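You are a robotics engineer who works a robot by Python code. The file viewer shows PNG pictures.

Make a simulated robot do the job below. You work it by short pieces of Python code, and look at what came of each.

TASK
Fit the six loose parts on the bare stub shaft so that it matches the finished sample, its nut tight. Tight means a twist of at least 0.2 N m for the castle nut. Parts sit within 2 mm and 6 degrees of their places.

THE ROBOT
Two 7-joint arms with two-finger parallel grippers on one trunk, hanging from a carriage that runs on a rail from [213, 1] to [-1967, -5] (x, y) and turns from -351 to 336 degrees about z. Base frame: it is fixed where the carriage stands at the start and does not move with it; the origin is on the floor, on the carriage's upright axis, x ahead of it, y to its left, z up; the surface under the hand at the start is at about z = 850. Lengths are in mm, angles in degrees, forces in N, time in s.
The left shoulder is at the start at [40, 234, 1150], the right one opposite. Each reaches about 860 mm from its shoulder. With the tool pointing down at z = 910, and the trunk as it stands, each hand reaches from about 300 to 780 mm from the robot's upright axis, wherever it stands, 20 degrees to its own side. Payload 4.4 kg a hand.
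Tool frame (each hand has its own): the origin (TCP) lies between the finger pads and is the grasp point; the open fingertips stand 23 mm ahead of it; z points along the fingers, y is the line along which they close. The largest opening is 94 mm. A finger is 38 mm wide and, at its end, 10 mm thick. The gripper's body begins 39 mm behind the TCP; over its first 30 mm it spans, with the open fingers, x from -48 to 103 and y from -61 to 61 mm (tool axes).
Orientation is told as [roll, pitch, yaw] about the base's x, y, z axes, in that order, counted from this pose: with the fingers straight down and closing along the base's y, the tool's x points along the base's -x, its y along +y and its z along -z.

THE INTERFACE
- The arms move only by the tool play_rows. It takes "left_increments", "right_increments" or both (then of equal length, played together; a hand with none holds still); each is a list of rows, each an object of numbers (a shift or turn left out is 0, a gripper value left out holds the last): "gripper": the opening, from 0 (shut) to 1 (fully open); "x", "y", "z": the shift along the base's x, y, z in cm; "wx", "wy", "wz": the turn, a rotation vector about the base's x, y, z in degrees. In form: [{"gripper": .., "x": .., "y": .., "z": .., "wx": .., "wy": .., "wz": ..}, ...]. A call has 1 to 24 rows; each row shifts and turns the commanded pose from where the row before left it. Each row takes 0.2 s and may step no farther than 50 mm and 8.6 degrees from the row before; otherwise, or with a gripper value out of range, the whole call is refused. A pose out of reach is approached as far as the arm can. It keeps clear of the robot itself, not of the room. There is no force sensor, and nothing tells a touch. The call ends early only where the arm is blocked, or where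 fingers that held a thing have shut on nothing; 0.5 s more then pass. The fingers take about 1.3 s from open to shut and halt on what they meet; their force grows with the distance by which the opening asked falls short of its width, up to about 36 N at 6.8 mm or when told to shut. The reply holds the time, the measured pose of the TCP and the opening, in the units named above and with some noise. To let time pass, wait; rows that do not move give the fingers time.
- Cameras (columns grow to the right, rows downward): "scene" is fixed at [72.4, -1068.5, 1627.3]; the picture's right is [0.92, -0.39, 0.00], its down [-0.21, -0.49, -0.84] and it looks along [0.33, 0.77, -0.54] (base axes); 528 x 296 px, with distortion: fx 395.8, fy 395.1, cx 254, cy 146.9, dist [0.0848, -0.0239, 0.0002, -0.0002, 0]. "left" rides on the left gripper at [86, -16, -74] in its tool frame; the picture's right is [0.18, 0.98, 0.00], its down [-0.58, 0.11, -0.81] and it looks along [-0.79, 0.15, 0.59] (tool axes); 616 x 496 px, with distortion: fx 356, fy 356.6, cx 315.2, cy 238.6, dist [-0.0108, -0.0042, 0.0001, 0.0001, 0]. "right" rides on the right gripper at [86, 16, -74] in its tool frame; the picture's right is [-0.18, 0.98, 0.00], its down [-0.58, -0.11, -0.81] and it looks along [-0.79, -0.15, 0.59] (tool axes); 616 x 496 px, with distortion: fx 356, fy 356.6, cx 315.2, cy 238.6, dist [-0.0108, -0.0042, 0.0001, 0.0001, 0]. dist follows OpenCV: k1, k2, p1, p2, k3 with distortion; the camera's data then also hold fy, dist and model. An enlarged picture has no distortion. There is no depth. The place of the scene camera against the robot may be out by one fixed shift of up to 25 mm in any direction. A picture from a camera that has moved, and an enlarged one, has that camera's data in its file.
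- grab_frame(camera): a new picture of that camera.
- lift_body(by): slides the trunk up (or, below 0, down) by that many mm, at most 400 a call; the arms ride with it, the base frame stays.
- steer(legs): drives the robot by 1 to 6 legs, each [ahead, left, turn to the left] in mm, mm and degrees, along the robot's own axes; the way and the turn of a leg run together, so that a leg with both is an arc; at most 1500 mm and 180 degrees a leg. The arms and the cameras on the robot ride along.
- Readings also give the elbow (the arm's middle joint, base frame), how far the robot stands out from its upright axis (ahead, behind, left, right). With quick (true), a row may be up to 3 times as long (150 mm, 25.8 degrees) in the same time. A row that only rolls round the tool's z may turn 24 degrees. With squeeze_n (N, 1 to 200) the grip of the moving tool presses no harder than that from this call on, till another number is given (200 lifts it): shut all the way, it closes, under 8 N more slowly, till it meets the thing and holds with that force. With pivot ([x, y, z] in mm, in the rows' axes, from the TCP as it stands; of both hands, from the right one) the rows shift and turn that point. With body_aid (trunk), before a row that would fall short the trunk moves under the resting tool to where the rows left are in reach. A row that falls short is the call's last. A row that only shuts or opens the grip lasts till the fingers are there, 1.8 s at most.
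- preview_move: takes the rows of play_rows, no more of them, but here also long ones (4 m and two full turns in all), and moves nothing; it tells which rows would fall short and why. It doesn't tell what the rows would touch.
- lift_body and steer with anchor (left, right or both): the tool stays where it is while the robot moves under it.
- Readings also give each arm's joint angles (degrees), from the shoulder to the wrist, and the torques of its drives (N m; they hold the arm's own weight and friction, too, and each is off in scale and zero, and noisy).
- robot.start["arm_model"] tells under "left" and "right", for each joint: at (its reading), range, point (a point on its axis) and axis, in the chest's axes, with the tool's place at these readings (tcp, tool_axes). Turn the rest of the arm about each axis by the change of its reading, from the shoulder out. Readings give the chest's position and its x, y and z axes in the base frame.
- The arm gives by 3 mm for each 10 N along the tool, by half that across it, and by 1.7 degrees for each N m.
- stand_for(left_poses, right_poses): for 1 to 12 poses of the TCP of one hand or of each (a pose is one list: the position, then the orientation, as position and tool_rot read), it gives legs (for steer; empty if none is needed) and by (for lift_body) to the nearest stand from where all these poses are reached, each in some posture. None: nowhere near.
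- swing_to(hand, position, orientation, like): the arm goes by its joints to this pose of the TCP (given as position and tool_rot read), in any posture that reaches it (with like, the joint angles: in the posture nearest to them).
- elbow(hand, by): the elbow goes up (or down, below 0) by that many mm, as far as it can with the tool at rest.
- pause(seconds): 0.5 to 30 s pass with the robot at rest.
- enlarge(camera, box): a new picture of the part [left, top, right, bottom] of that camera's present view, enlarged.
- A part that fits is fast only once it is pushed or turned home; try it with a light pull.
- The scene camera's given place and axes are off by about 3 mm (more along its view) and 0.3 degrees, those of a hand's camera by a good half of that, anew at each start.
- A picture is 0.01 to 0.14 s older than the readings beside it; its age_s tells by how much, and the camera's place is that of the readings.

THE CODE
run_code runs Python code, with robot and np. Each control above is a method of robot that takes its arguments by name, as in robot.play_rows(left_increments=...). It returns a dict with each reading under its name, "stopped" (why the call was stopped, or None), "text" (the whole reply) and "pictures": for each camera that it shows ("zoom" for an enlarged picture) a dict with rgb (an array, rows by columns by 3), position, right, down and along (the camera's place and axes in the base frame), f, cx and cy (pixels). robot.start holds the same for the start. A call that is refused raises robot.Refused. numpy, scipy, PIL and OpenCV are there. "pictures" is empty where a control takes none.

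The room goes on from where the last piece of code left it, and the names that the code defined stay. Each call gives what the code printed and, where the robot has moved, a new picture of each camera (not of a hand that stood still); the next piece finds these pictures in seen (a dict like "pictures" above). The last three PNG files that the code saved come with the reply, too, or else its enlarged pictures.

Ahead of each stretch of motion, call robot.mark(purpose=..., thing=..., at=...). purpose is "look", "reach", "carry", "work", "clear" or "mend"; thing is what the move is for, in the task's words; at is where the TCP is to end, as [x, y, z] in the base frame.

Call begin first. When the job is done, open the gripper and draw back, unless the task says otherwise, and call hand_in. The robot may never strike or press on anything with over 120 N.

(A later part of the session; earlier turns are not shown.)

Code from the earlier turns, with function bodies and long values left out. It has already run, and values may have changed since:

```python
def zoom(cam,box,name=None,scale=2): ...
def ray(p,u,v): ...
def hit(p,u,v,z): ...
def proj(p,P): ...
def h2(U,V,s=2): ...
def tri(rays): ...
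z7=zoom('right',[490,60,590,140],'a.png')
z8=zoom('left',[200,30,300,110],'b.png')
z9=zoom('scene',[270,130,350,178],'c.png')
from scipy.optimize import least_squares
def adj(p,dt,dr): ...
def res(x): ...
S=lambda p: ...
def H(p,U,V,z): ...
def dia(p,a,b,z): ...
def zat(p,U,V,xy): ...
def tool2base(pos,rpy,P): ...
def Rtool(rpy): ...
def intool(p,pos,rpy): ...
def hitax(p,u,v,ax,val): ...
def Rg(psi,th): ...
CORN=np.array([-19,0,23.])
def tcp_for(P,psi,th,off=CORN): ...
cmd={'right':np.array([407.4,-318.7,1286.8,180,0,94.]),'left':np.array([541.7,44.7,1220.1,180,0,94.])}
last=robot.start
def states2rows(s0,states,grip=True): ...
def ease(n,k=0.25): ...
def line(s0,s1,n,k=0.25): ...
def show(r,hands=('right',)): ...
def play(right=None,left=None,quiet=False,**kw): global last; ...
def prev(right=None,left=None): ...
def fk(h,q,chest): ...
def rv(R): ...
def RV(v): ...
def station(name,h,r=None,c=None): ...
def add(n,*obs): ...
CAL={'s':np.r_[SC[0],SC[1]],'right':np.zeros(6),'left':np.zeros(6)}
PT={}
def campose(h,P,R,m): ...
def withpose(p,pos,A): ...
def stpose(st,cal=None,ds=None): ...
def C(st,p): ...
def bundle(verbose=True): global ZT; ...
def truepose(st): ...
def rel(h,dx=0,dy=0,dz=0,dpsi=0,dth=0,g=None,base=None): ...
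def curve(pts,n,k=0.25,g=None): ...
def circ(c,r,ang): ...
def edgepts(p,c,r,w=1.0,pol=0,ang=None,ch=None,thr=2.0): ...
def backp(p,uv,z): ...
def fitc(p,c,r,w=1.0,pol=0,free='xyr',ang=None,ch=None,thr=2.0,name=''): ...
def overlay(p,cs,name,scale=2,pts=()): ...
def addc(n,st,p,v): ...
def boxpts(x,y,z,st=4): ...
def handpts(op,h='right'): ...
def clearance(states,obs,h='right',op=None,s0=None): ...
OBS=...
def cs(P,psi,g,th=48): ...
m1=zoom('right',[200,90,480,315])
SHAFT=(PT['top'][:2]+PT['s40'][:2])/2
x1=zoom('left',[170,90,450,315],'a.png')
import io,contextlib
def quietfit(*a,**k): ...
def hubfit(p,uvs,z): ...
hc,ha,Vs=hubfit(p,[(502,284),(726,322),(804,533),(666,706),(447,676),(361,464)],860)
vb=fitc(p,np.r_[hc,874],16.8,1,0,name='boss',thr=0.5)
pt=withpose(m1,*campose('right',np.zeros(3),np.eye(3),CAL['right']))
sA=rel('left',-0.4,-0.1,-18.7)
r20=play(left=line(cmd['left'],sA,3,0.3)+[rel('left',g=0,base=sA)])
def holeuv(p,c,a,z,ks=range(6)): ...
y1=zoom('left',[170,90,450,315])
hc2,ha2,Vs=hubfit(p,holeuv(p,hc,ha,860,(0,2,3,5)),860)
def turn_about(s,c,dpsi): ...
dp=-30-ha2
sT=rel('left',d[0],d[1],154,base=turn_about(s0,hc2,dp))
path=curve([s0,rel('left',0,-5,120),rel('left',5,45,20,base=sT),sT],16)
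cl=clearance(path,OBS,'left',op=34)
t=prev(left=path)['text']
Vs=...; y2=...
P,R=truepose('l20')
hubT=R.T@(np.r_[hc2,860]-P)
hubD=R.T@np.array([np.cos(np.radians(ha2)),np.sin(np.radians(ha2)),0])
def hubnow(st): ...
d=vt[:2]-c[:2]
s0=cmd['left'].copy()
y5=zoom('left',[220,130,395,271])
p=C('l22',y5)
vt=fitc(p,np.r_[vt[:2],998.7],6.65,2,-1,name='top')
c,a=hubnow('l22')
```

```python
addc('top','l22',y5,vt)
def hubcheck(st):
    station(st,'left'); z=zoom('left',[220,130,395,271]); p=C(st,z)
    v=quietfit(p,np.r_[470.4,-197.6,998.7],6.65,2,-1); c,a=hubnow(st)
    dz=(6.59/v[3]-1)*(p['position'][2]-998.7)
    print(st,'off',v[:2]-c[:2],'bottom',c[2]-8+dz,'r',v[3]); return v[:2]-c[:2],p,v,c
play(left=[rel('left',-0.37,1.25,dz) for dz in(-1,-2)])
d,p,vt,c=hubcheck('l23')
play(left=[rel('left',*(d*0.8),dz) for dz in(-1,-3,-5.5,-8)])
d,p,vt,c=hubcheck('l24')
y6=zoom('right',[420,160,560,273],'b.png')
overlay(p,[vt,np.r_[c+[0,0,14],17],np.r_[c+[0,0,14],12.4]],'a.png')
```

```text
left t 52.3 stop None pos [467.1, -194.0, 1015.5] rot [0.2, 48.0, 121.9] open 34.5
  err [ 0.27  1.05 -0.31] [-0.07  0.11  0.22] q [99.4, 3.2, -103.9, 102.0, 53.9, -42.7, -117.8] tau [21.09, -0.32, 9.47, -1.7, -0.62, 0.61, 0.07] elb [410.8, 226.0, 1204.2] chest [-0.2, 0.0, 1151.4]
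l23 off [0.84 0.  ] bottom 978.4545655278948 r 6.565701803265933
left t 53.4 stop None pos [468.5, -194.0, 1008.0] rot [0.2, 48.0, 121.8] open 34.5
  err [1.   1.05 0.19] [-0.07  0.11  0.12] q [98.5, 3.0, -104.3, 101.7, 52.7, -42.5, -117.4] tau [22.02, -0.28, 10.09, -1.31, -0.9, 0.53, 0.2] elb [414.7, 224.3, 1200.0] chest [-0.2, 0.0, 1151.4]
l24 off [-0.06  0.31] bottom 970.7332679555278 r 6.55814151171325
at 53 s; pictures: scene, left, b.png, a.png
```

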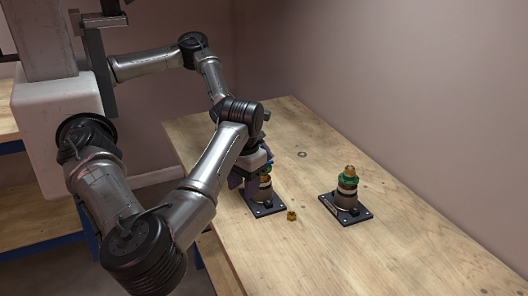

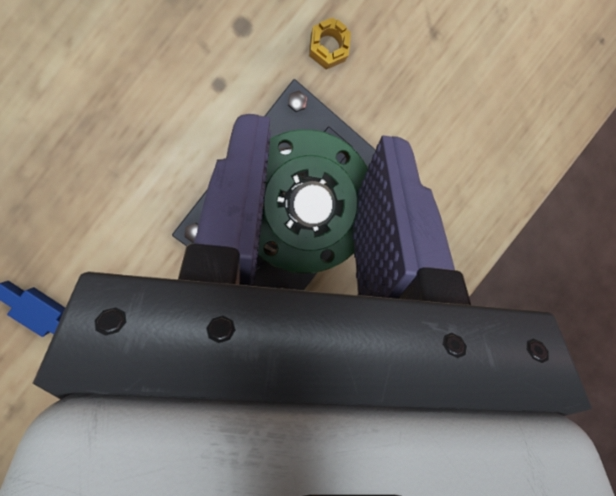

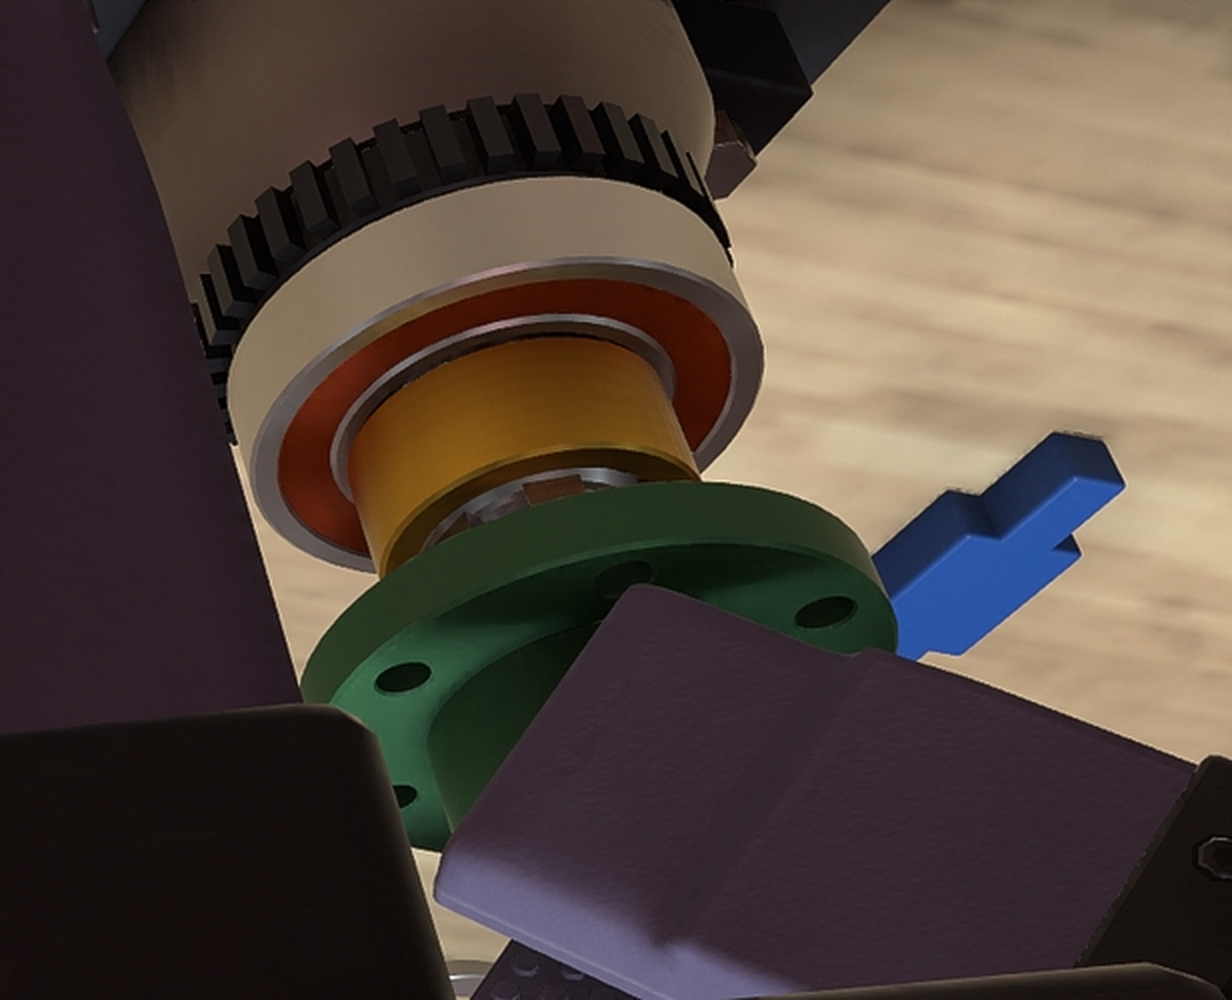

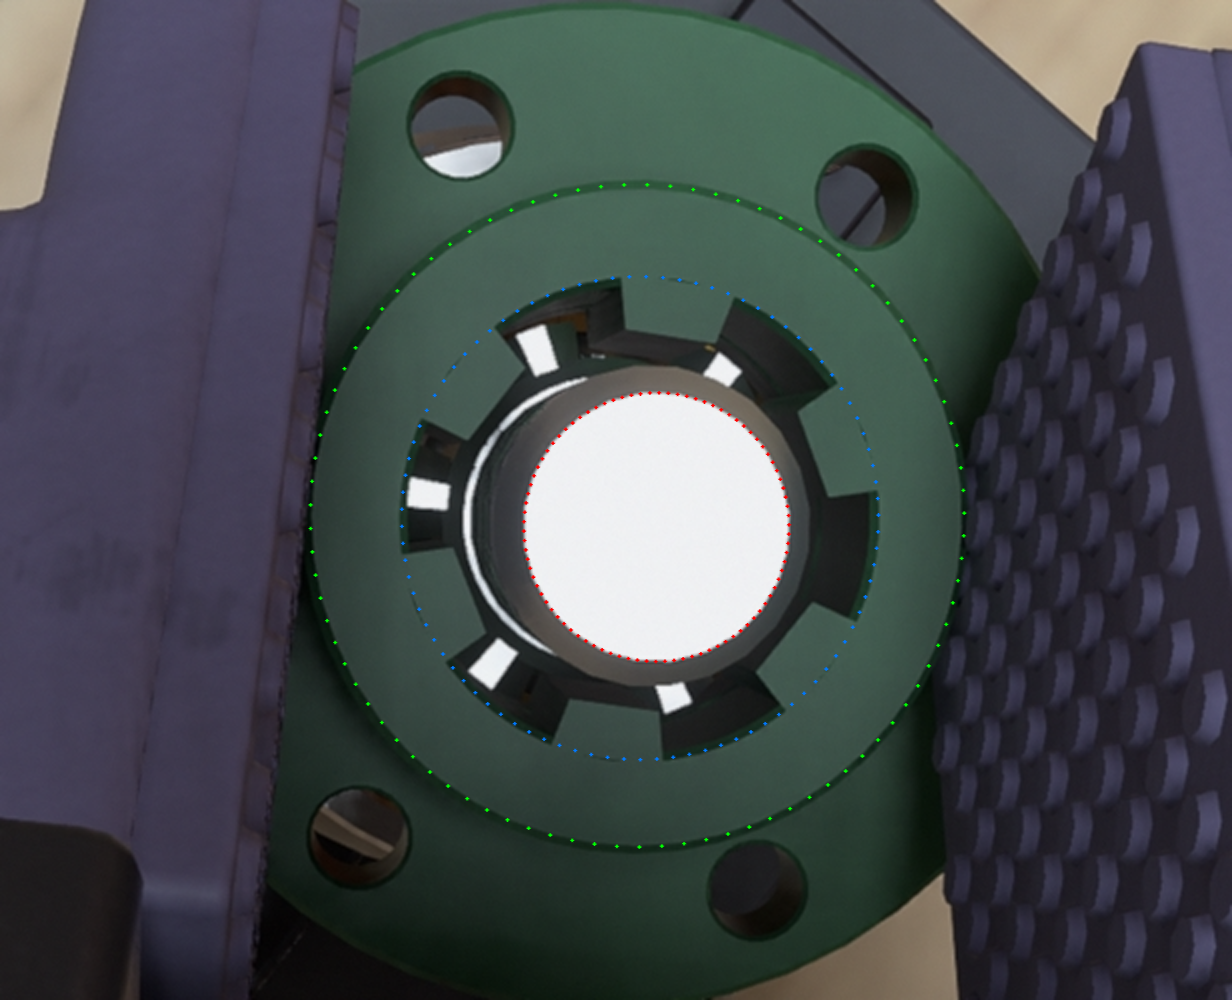

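```python
play(left=[rel('left',0,0.2,dz) for dz in(-3,-7,-11,-14.5,-16.5)])
d,p,vt,c=hubcheck('l25')
y7=zoom('right',[420,160,560,273],'b.png')
overlay(p,[vt,np.r_[c+[0,0,14],17],np.r_[c+[0,0,14],12.4]],'a.png')
y8=zoom('scene',[270,130,350,178],'c.png')
```

```text
left t 54.6 stop None pos [468.1, -196.2, 992.6] rot [-0.1, 48.1, 121.6] open 34.5
  err [ 0.6  -1.35  1.29] [-0.05 -0.11  0.15] q [96.8, 2.9, -105.0, 101.5, 50.2, -42.4, -116.5] tau [17.12, 0.03, 5.61, -0.57, -0.35, -0.15, 0.21] elb [413.3, 222.5, 1186.9] chest [0.1, -0.1, 1151.6]
l25 off [0.03 0.45] bottom 956.4420520601484 r 6.480500591336244
at 55 s; pictures: scene, left, b.png, a.png, c.png
```

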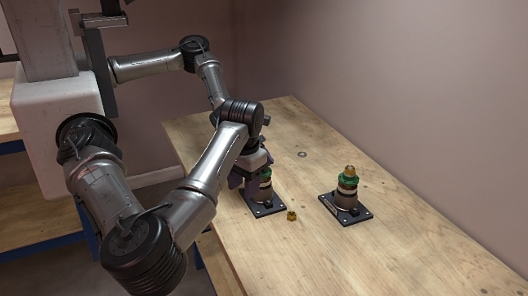

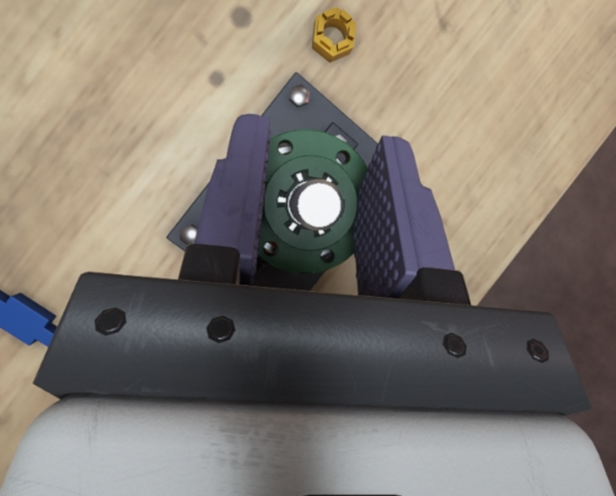

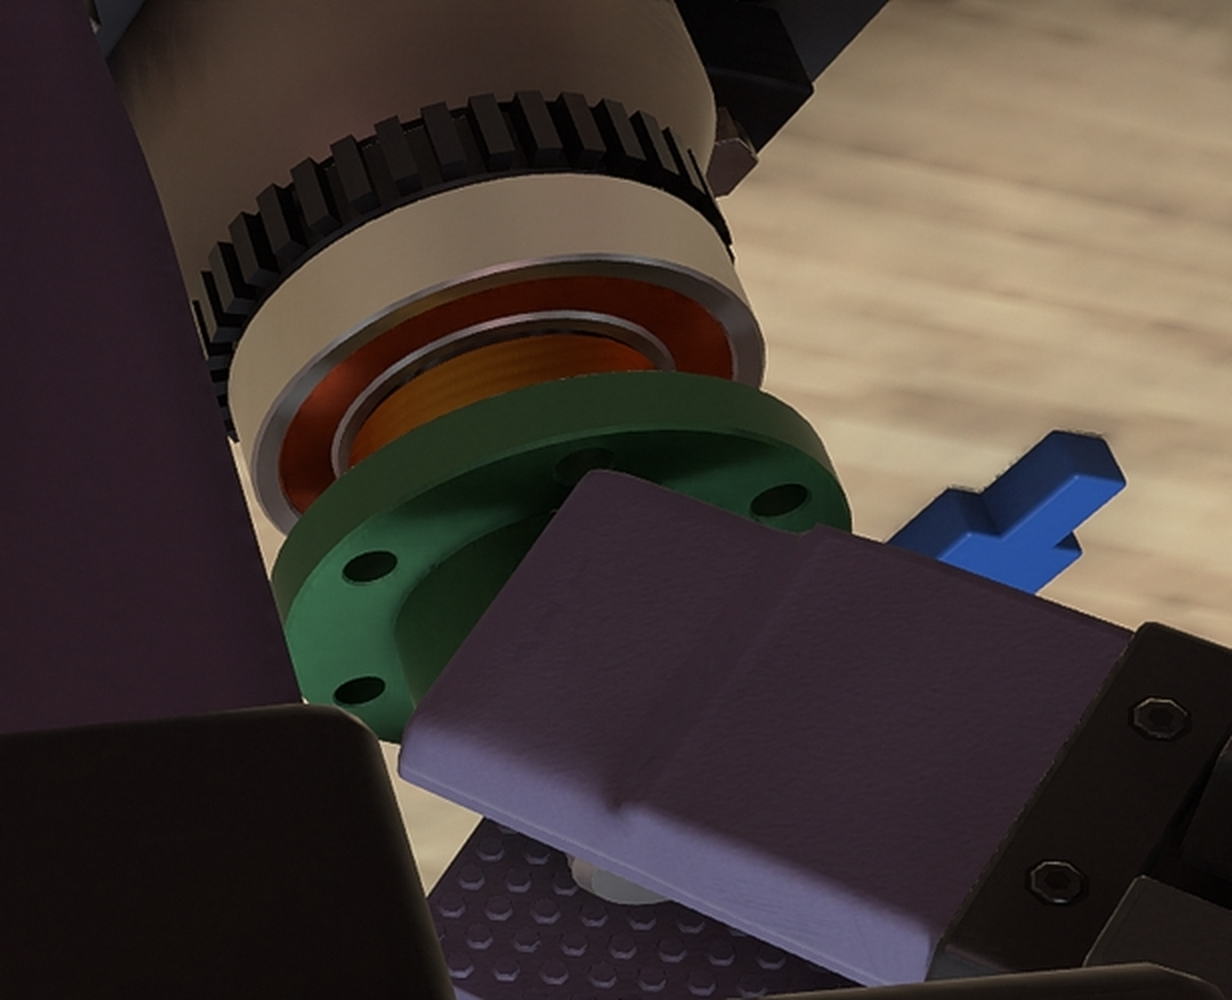

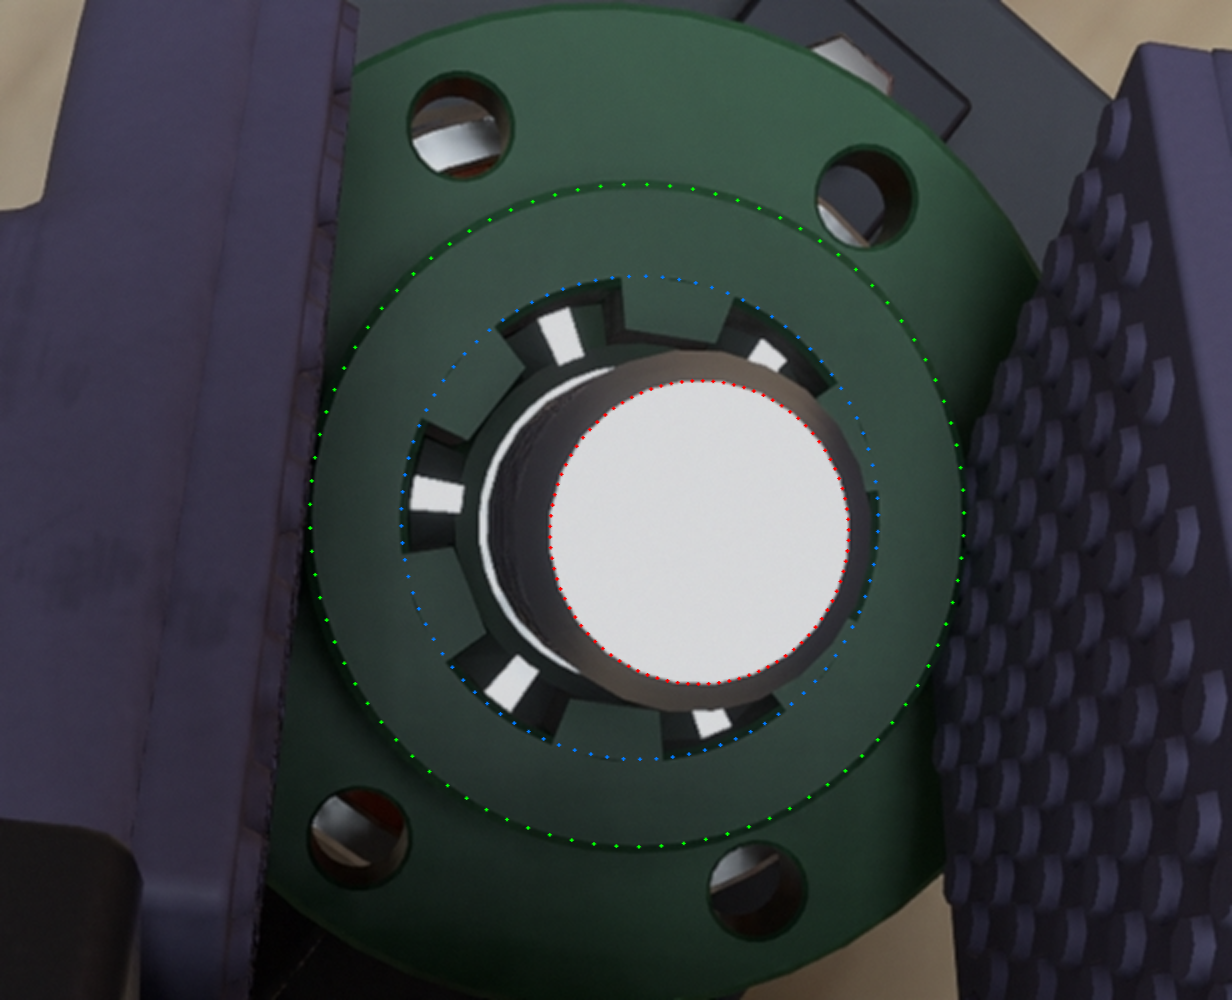

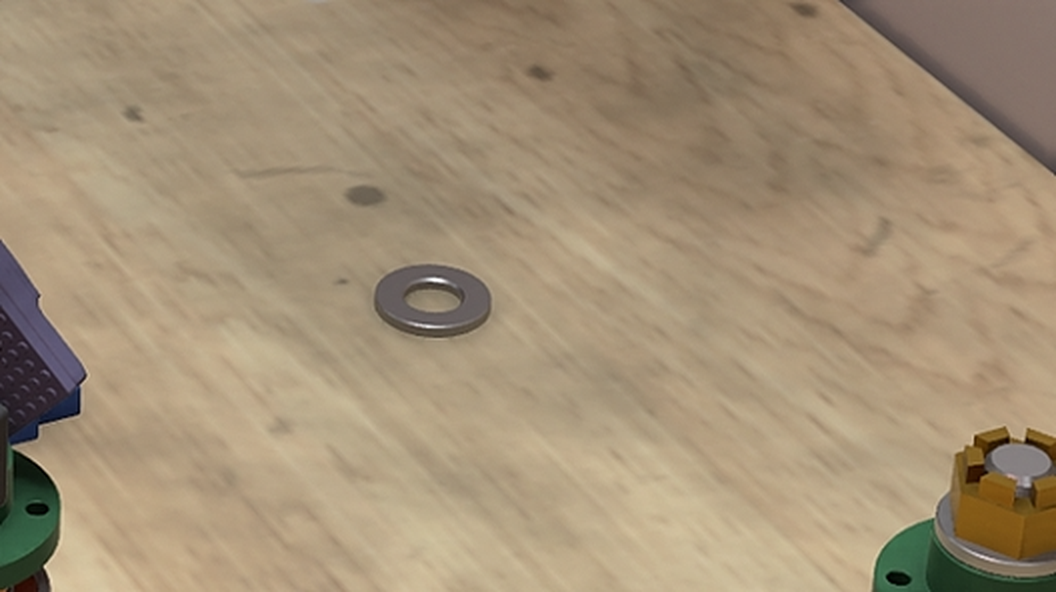

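```python
OBS+= [('flange',SHAFT,29,964),('boss',SHAFT,17.3,978)]
sO=rel('left',0,0,2.5,g=48)
WASH=PT['washer'][:2]
tgt=np.array([WASH[0]-70,WASH[1],915,0,0,48.])
path=curve([sO,rel('left',-14,30,50,g=48),[540,-90,1030,-25,22,48],tgt],13,0.25)
cl=clearance([sO]+path,OBS,'left'); print(cl); print(max(np.linalg.norm([r['wx'],r['wy'],r['wz']]) for r in states2rows(sO,path)))
t=prev(left=[sO]+path)['text']
assert 'every row' in t and min(cl[1:])[0]>1
robot.mark(purpose='clear',thing='hub',at=list(map(float,sO[:3])))
play(left=[sO],quiet=True); print(last['left_opening'])
robot.mark(purpose='reach',thing='washer',at=[float(WASH[0]),float(WASH[1]),875.5])
r26=play(left=path); station('l26','left'); station('r26','right')
A1=zoom('right',[420,160,560,273],'b.png'); A0=zoom('left',[0,0,616,496])
r27=robot.steer(legs=[[70,0,0]]); last=r27; print(r27['text'])
for h in('left','right'): cmd[h][0]+=70
show(r27,('left','right'))
A2=zoom('scene',[270,130,350,178],'c.png')
```

```text
[(-1.4, 'flange'), (3.7, 'flange'), (6.5, 'boss'), (11.4, 'thr'), (22.3, 'thr'), (35.2, 'thr'), (50.2, 'flange'), (60.4, 'flange'), (76.7, 'flange'), (90.3, 'plate'), (87.0, 'plate'), (87.5, 'plate'), (93.0, 'plate'), (99.0, 'plate')]
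8.471644948104467
every row is in reach
48.6
left t 58.4 stop None pos [640.4, -23.9, 913.9] rot [0.3, 0.0, 179.9] open 48.6
  err [ 2.2   1.15 -1.1 ] [-0.3  0.  -0.1] q [90.5, -0.2, -107.1, 51.9, 101.3, -76.8, -129.4] tau [26.44, -1.13, 4.99, -1.55, -0.33, 0.13, 0.16] elb [413.4, 205.9, 1144.0] chest [-0.1, 0.0, 1151.2]
t: 59.9
left_position: [710.4, -24.6, 914.5]
left_tool_rot: [0.3, 0.0, 179.9]
left_opening: 48.6
left_joint angles: [90.5, -0.1, -107.2, 52.0, 101.3, -76.7, -129.3]
left_joint torques: [26.13, -1.22, 5.14, -1.03, -0.23, 0.11, 0.15]
left_elbow: [483.5, 203.8, 1143.6]
right_position: [405.5, -397.5, 1099.4]
right_tool_rot: [0.0, 0.0, 24.8]
right_opening: 39.9
right_joint angles: [121.0, 85.2, -100.9, 129.9, -75.0, 103.6, -158.7]
right_joint torques: [5.21, -11.11, 10.64, -1.82, 0.13, -0.09, 0.04]
right_elbow: [167.5, -608.1, 1179.9]
trunk travel left (down, up): [-287.0, 483.0]
robot x, y, heading: [71.1, -1.6, -0.0]
stands out: [755.0, 94.0, 298.0, 676.0]
chest position: [70.5, -0.5, 1150.3]
chest axes: [[1.0, 0.0, -0.0004], [0.0, 1.0, 0.0], [0.0004, 0.0, 1.0]]
left t 59.9 stop None pos [710.4, -24.6, 914.5] rot [0.3, 0.0, 179.9] open 48.6
  err [ 2.2   0.45 -0.5 ] [-0.3  0.  -0.1] q [90.5, -0.1, -107.2, 52.0, 101.3, -76.7, -129.3] tau [26.13, -1.22, 5.14, -1.03, -0.23, 0.11, 0.15] elb [483.5, 203.8, 1143.6] chest [70.5, -0.5, 1150.3]
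right t 59.9 stop None pos [405.5, -397.5, 1099.4] rot [0.0, 0.0, 24.8] open 39.9
  err [ 0.5  2.5 -0.6] [ 0.   0.  -0.2] q [121.0, 85.2, -100.9, 129.9, -75.0, 103.6, -158.7] tau [5.21, -11.11, 10.64, -1.82, 0.13, -0.09, 0.04] elb [167.5, -608.1, 1179.9] chest [70.5, -0.5, 1150.3]
at 60 s; pictures: scene, right, left, b.png, c.png
```

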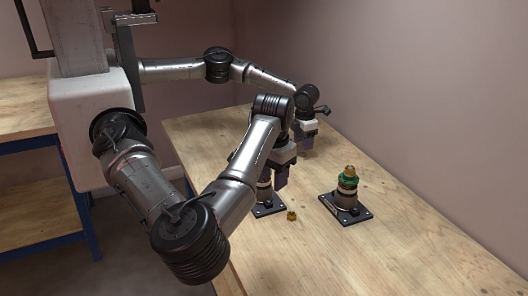

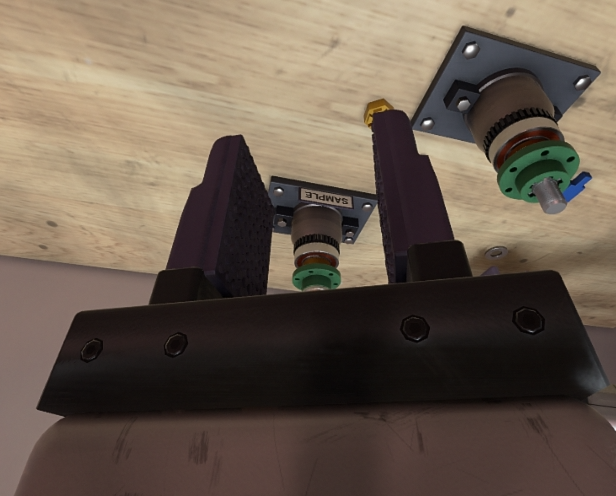

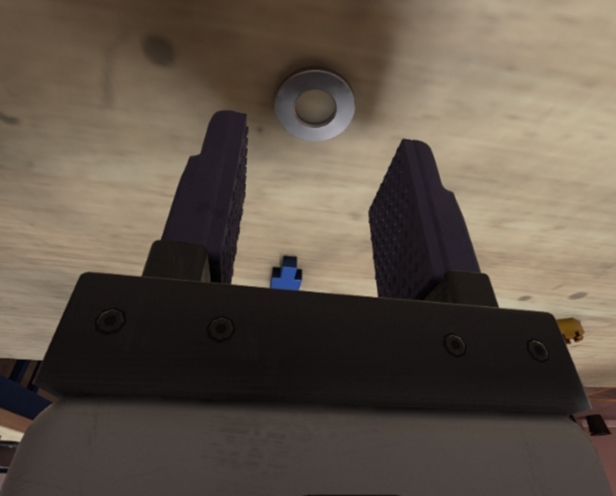

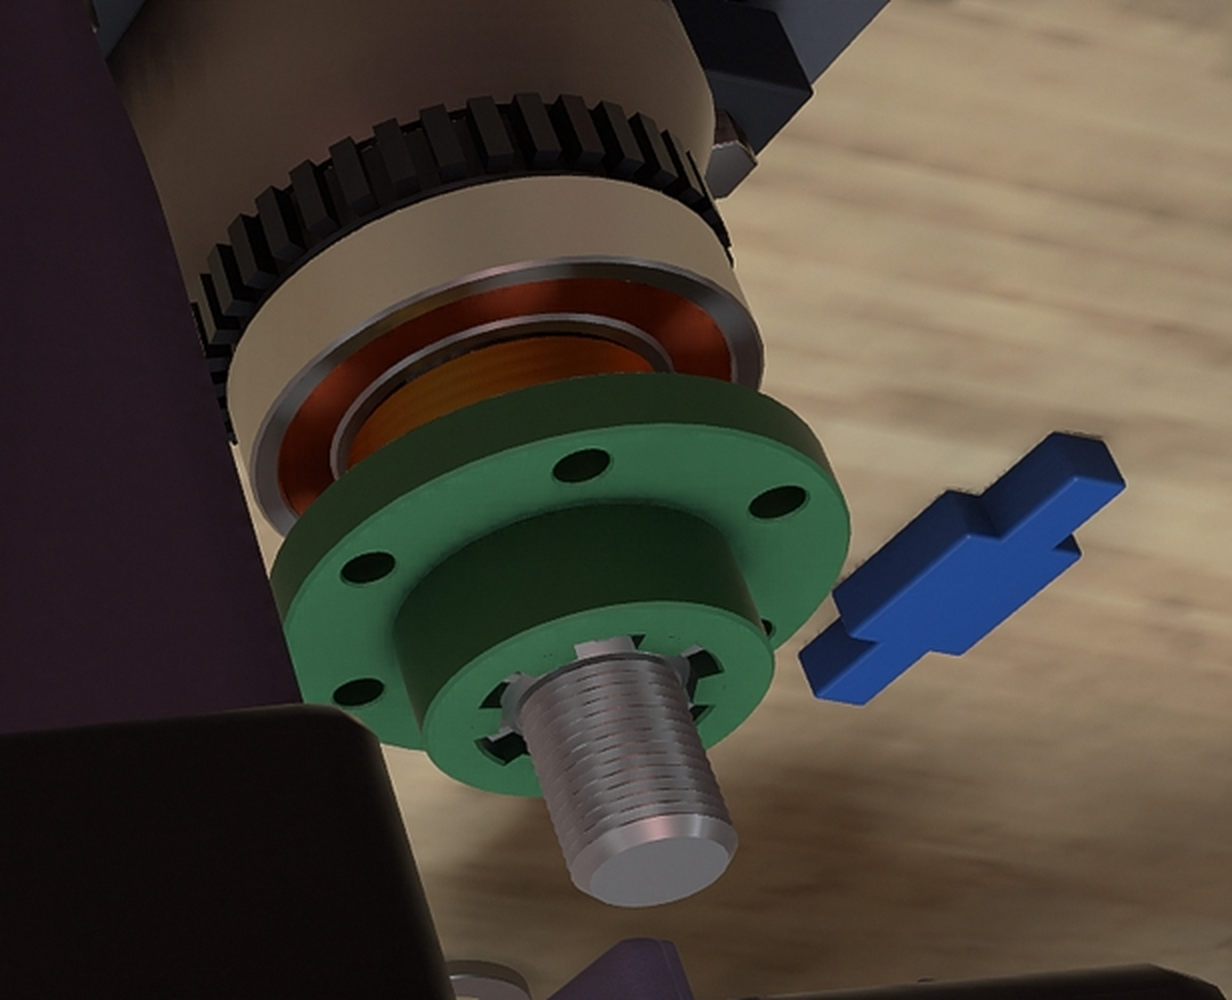

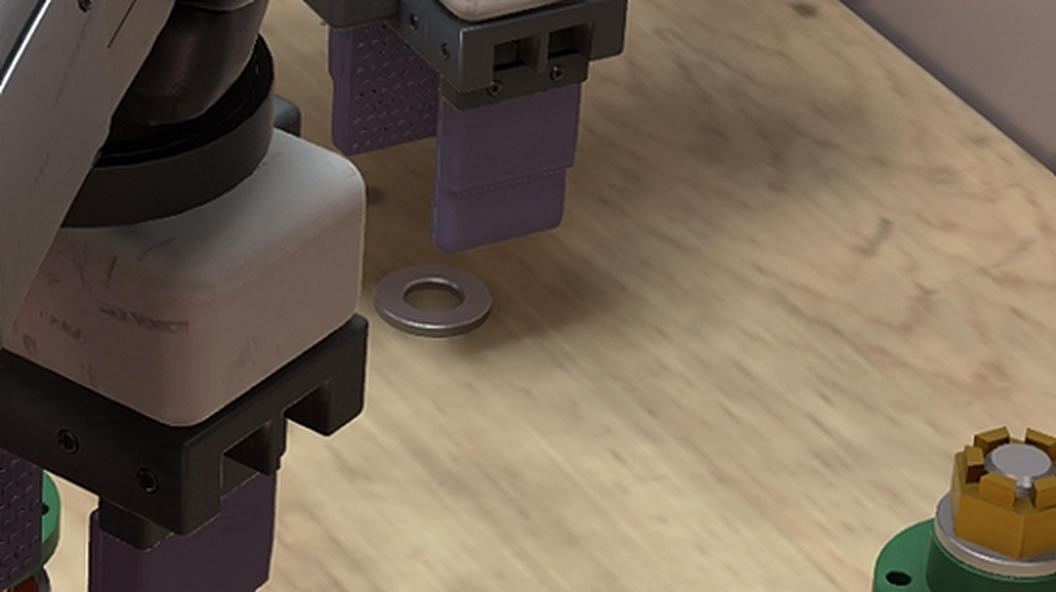

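```python
station('l27','left'); station('r27','right')
B1=zoom('left',[130,20,440,270]); B2=zoom('right',[430,20,616,230],'b.png')
p=C('l27',B1)
vo=fitc(p,hit(C('l27',seen['left']),315,106,856.2),16.6,1.2,-1,ch=(-1,0,1),name='w out',thr=.5); vi=fitc(p,vo[:3],8.9,1,1,ch=(-1,0,1),name='w in',thr=.5)
overlay(p,[vo,vi],'a.png',pts=[PT['K1'],PT['K2']])
for st,zz,uv in(('r0',z7,(528,556)),('l0',z8,(468,507)),('s',z9,(433,295))):
    pp=C(st,zz); fitc(pp,H(pp,*uv,856.2),16.6,1,-1,ch=(-1,0,1),name=st,thr=.5)
P,R=truepose('l27'); print(P,P+R@np.array([-1,-0.9,22]))
```

```text
w out fit [707.97 -23.55 856.2   16.52] n 120 inl 115 mad 0.029
w in fit [708.01 -23.47 856.2    9.13] n 120 inl 116 mad 0.029
r0 fit [708.35 -25.17 856.2   16.93] n 113 inl 108 mad 0.042
l0 fit [708.36 -24.91 856.2   16.8 ] n 105 inl 92 mad 0.026
s fit [708.16 -25.52 856.2   16.98] n 102 inl 57 mad 0.099
[709.62 -24.63 914.55] [708.63 -23.79 892.55]
at 60 s; pictures: b.png, a.png
```

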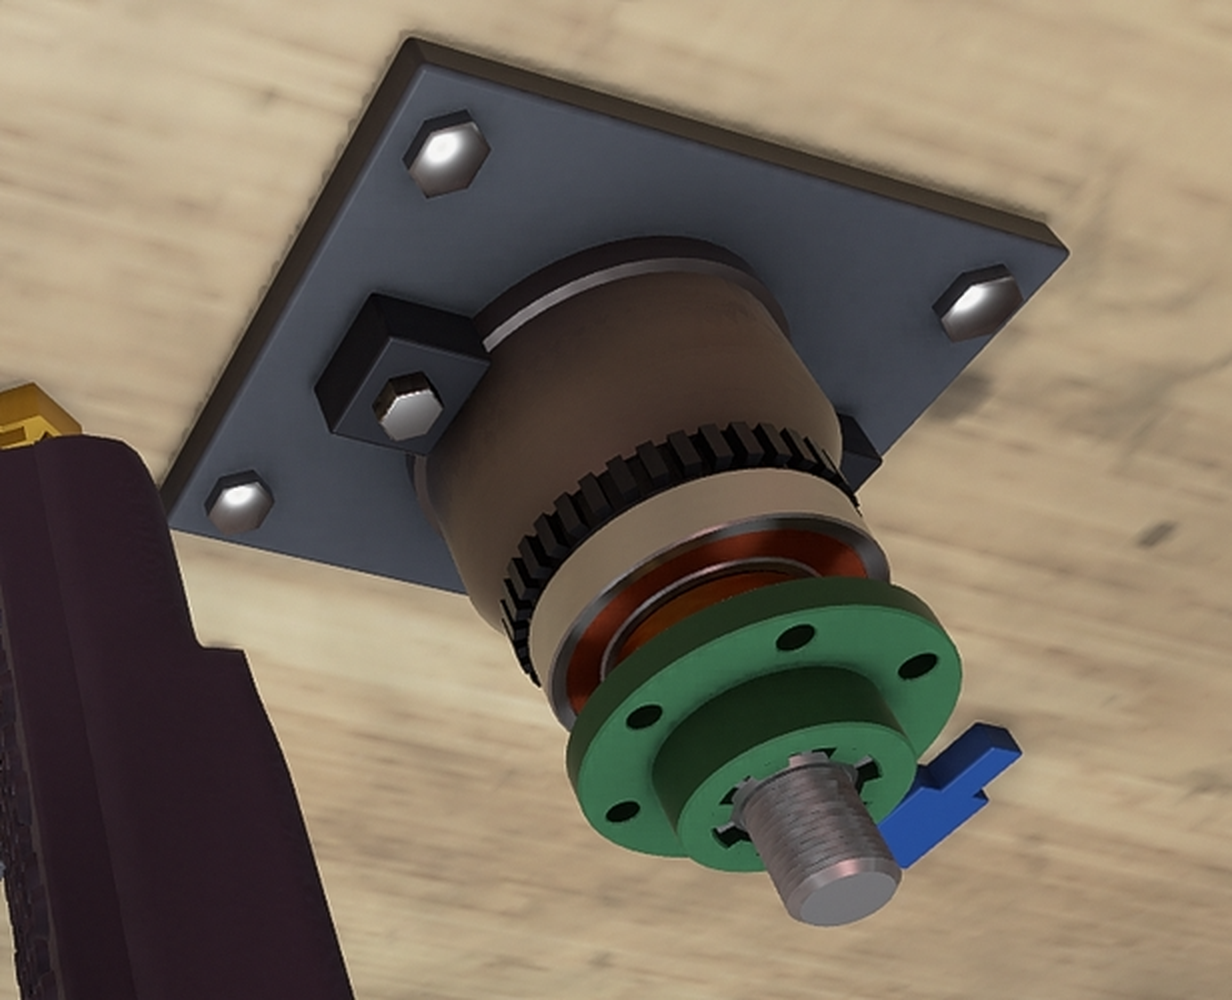

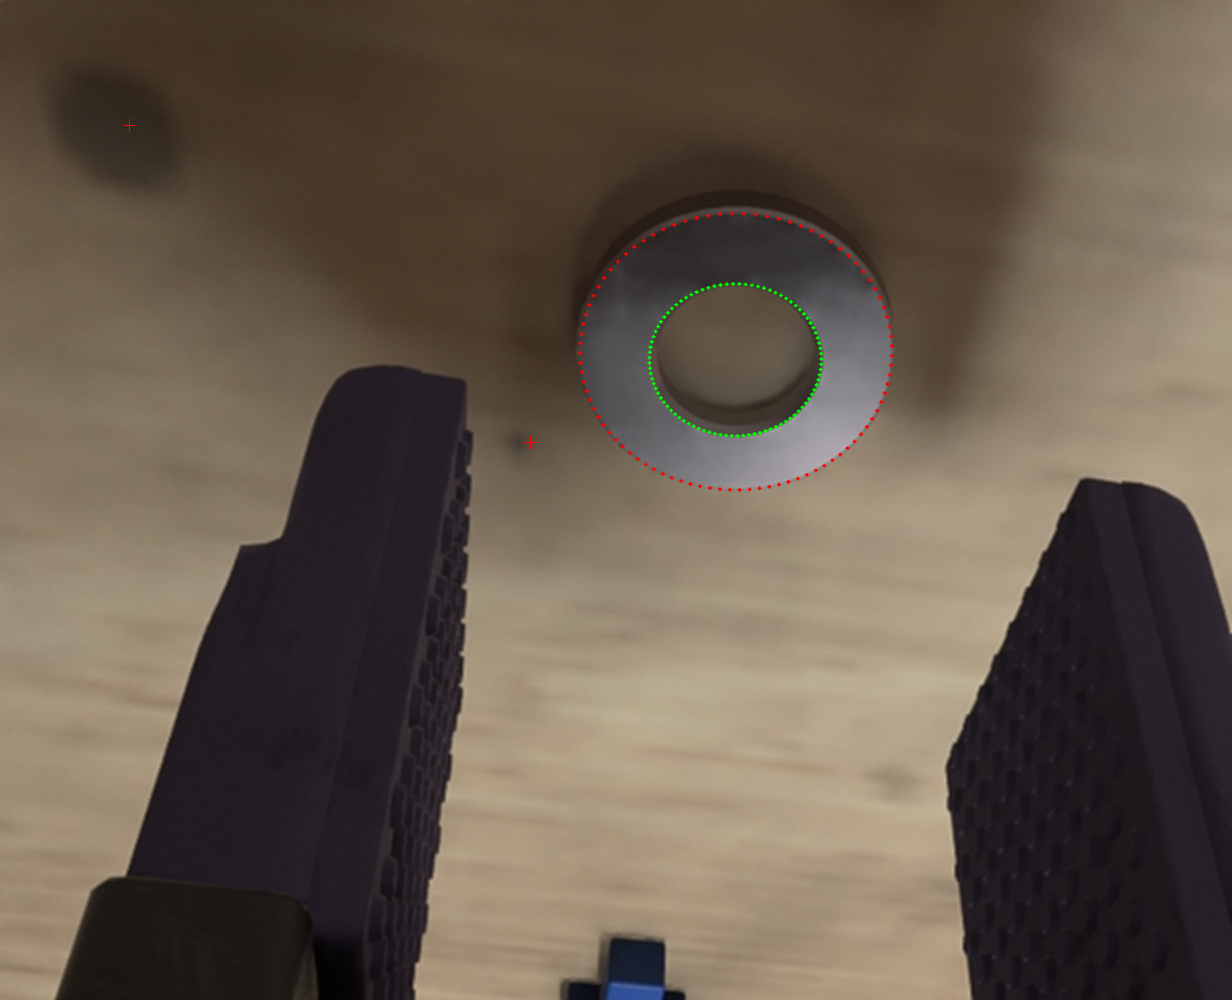

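```python
addc('washer','l27',B1,vo); add('K1',('l27',B1,115,128)); add('K2',('l27',B1,517,443))
add('c1',('r27',B2,411,413)); add('bA',('r27',B2,449,159)); add('bB',('r27',B2,240,507)); add('bC',('r27',B2,982,309)); add('top',('r27',B2,848,898))
play(left=line(cmd['left'],rel('left',-0.6,0.2,-39.6),5,0.4)); station('l28','left')
B3=zoom('left',[200,80,440,273]); B4=zoom('scene',[280,138,330,168],'b.png')
p=C('l28',B3)
vo=fitc(p,vo[:3],16.6,1.5,-1,ch=(-1,0,1),name='w out',thr=.5); vi=fitc(p,vo[:3],9.1,1,1,ch=(-1,0,1),name='w in',thr=.5)
P,R=truepose('l28'); print(P,P+R@np.array([-1,-0.9,22]))
overlay(p,[vo,vi],'a.png')
```

```text
left t 61.3 stop None pos [710.0, -25.0, 874.7] rot [0.3, 0.1, 179.9] open 48.6
  err [ 2.4  -0.15 -0.7 ] [-0.3 -0.1 -0.1] q [86.6, -1.0, -107.5, 49.7, 99.0, -74.4, -130.1] tau [25.82, -1.26, 5.35, -1.65, -0.21, 0.07, 0.21] elb [482.2, 199.2, 1121.0] chest [70.5, 0.4, 1150.7]
w out fit [708.68 -23.35 856.2   16.81] n 95 inl 91 mad 0.035
w in fit [708.26 -23.32 856.2    9.12] n 91 inl 80 mad 0.033
[708.94 -24.53 875.05] [707.95 -23.69 853.05]
at 61 s; pictures: scene, left, b.png, a.png
```

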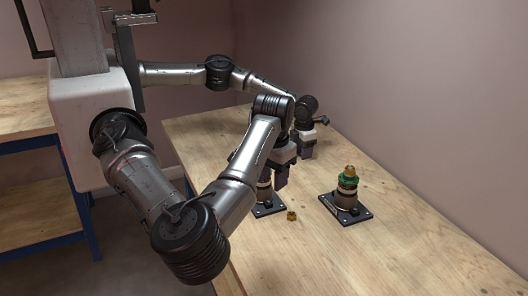

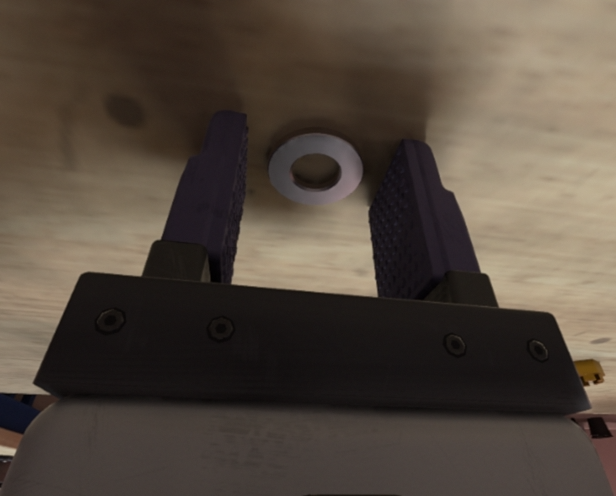

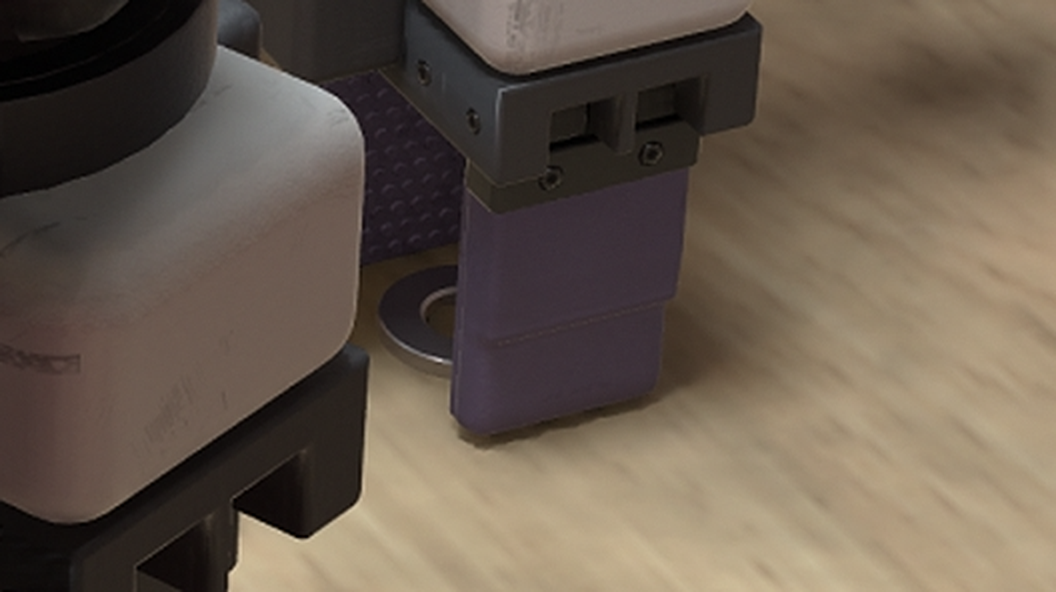

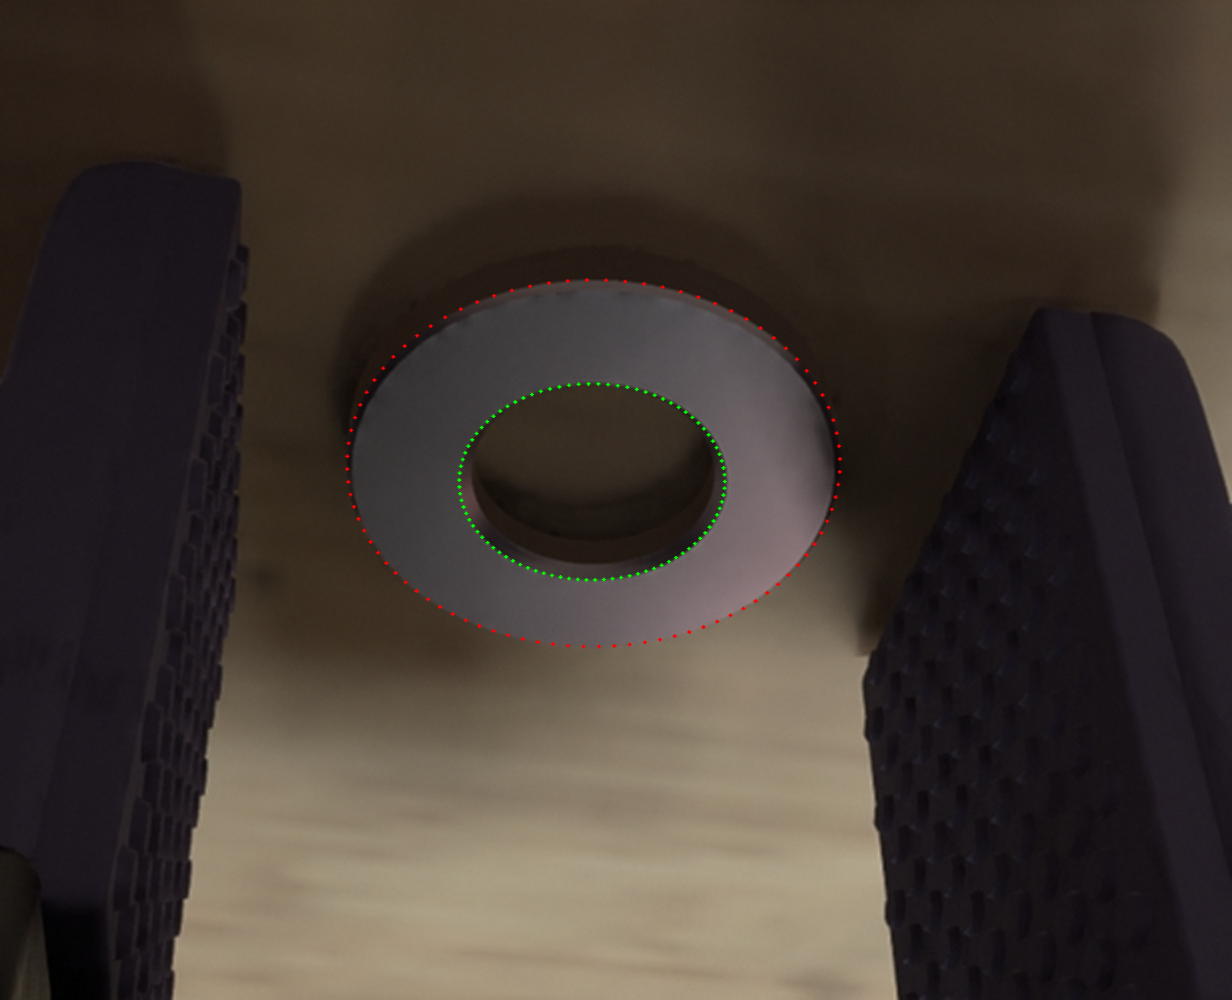

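```python
addc('washer','l28',B3,vi)
sA=rel('left',0.2,0.3,-1.5)
r29=play(left=[sA,sA,rel('left',g=0,base=sA)]); station('l29','left')
B5=zoom('left',[200,80,440,273]); B6=zoom('scene',[280,138,330,168],'b.png')
bundle(False); SHAFT=(PT['top'][:2]+PT['s40'][:2])/2; print(PT['top'],PT['washer'])
p=C('l29',B5)
vi=fitc(p,PT['washer'],9.1,1.5,1,ch=(-1,0,1),name='w in',thr=.5)
P,R=truepose('l29'); print(P,P+R@np.array([-1,-0.9,22]),R.T@(vi[:3]-P))
overlay(p,[vi],'a.png')
```

```text
left t 62.3 stop None pos [709.4, -22.9, 873.4] rot [0.3, 0.1, 179.9] open 32.4
  err [ 1.6   1.65 -0.5 ] [-0.3 -0.1 -0.1] q [86.5, -0.9, -107.5, 49.7, 98.9, -74.3, -130.2] tau [26.05, -1.41, 5.21, -1.33, -0.25, -0.03, 0.07] elb [481.3, 197.4, 1115.1] chest [70.5, 0.4, 1150.7]
cost 28.40779674423448 n 154 ZT 850.9719609256415 0.6039979340799964
{'s': array([ 8.44, 10.5 ,  5.83,  0.72,  0.11, -0.06]), 'right': array([-0.54, -0.55,  2.03,  0.08, -0.09,  0.08]), 'left': array([ 0.25, -0.57,  1.69,  0.02, -0.18, -0.04])}
sd [1.95 1.75 1.99 0.08 0.09 0.08 0.53 0.31 0.63 0.07 0.08 0.08 0.73 0.5
 0.7  0.09 0.1  0.1 ]
[ 470.48 -199.16  997.54] [708.53 -24.24 854.9 ]
w in fit [708.93 -23.09 854.9    8.39] n 111 inl 85 mad 0.062
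[708.93 -23.38 873.76] [707.95 -22.55 851.76] [-0.01 -0.35 18.86]
at 62 s; pictures: scene, left, b.png, a.png
```

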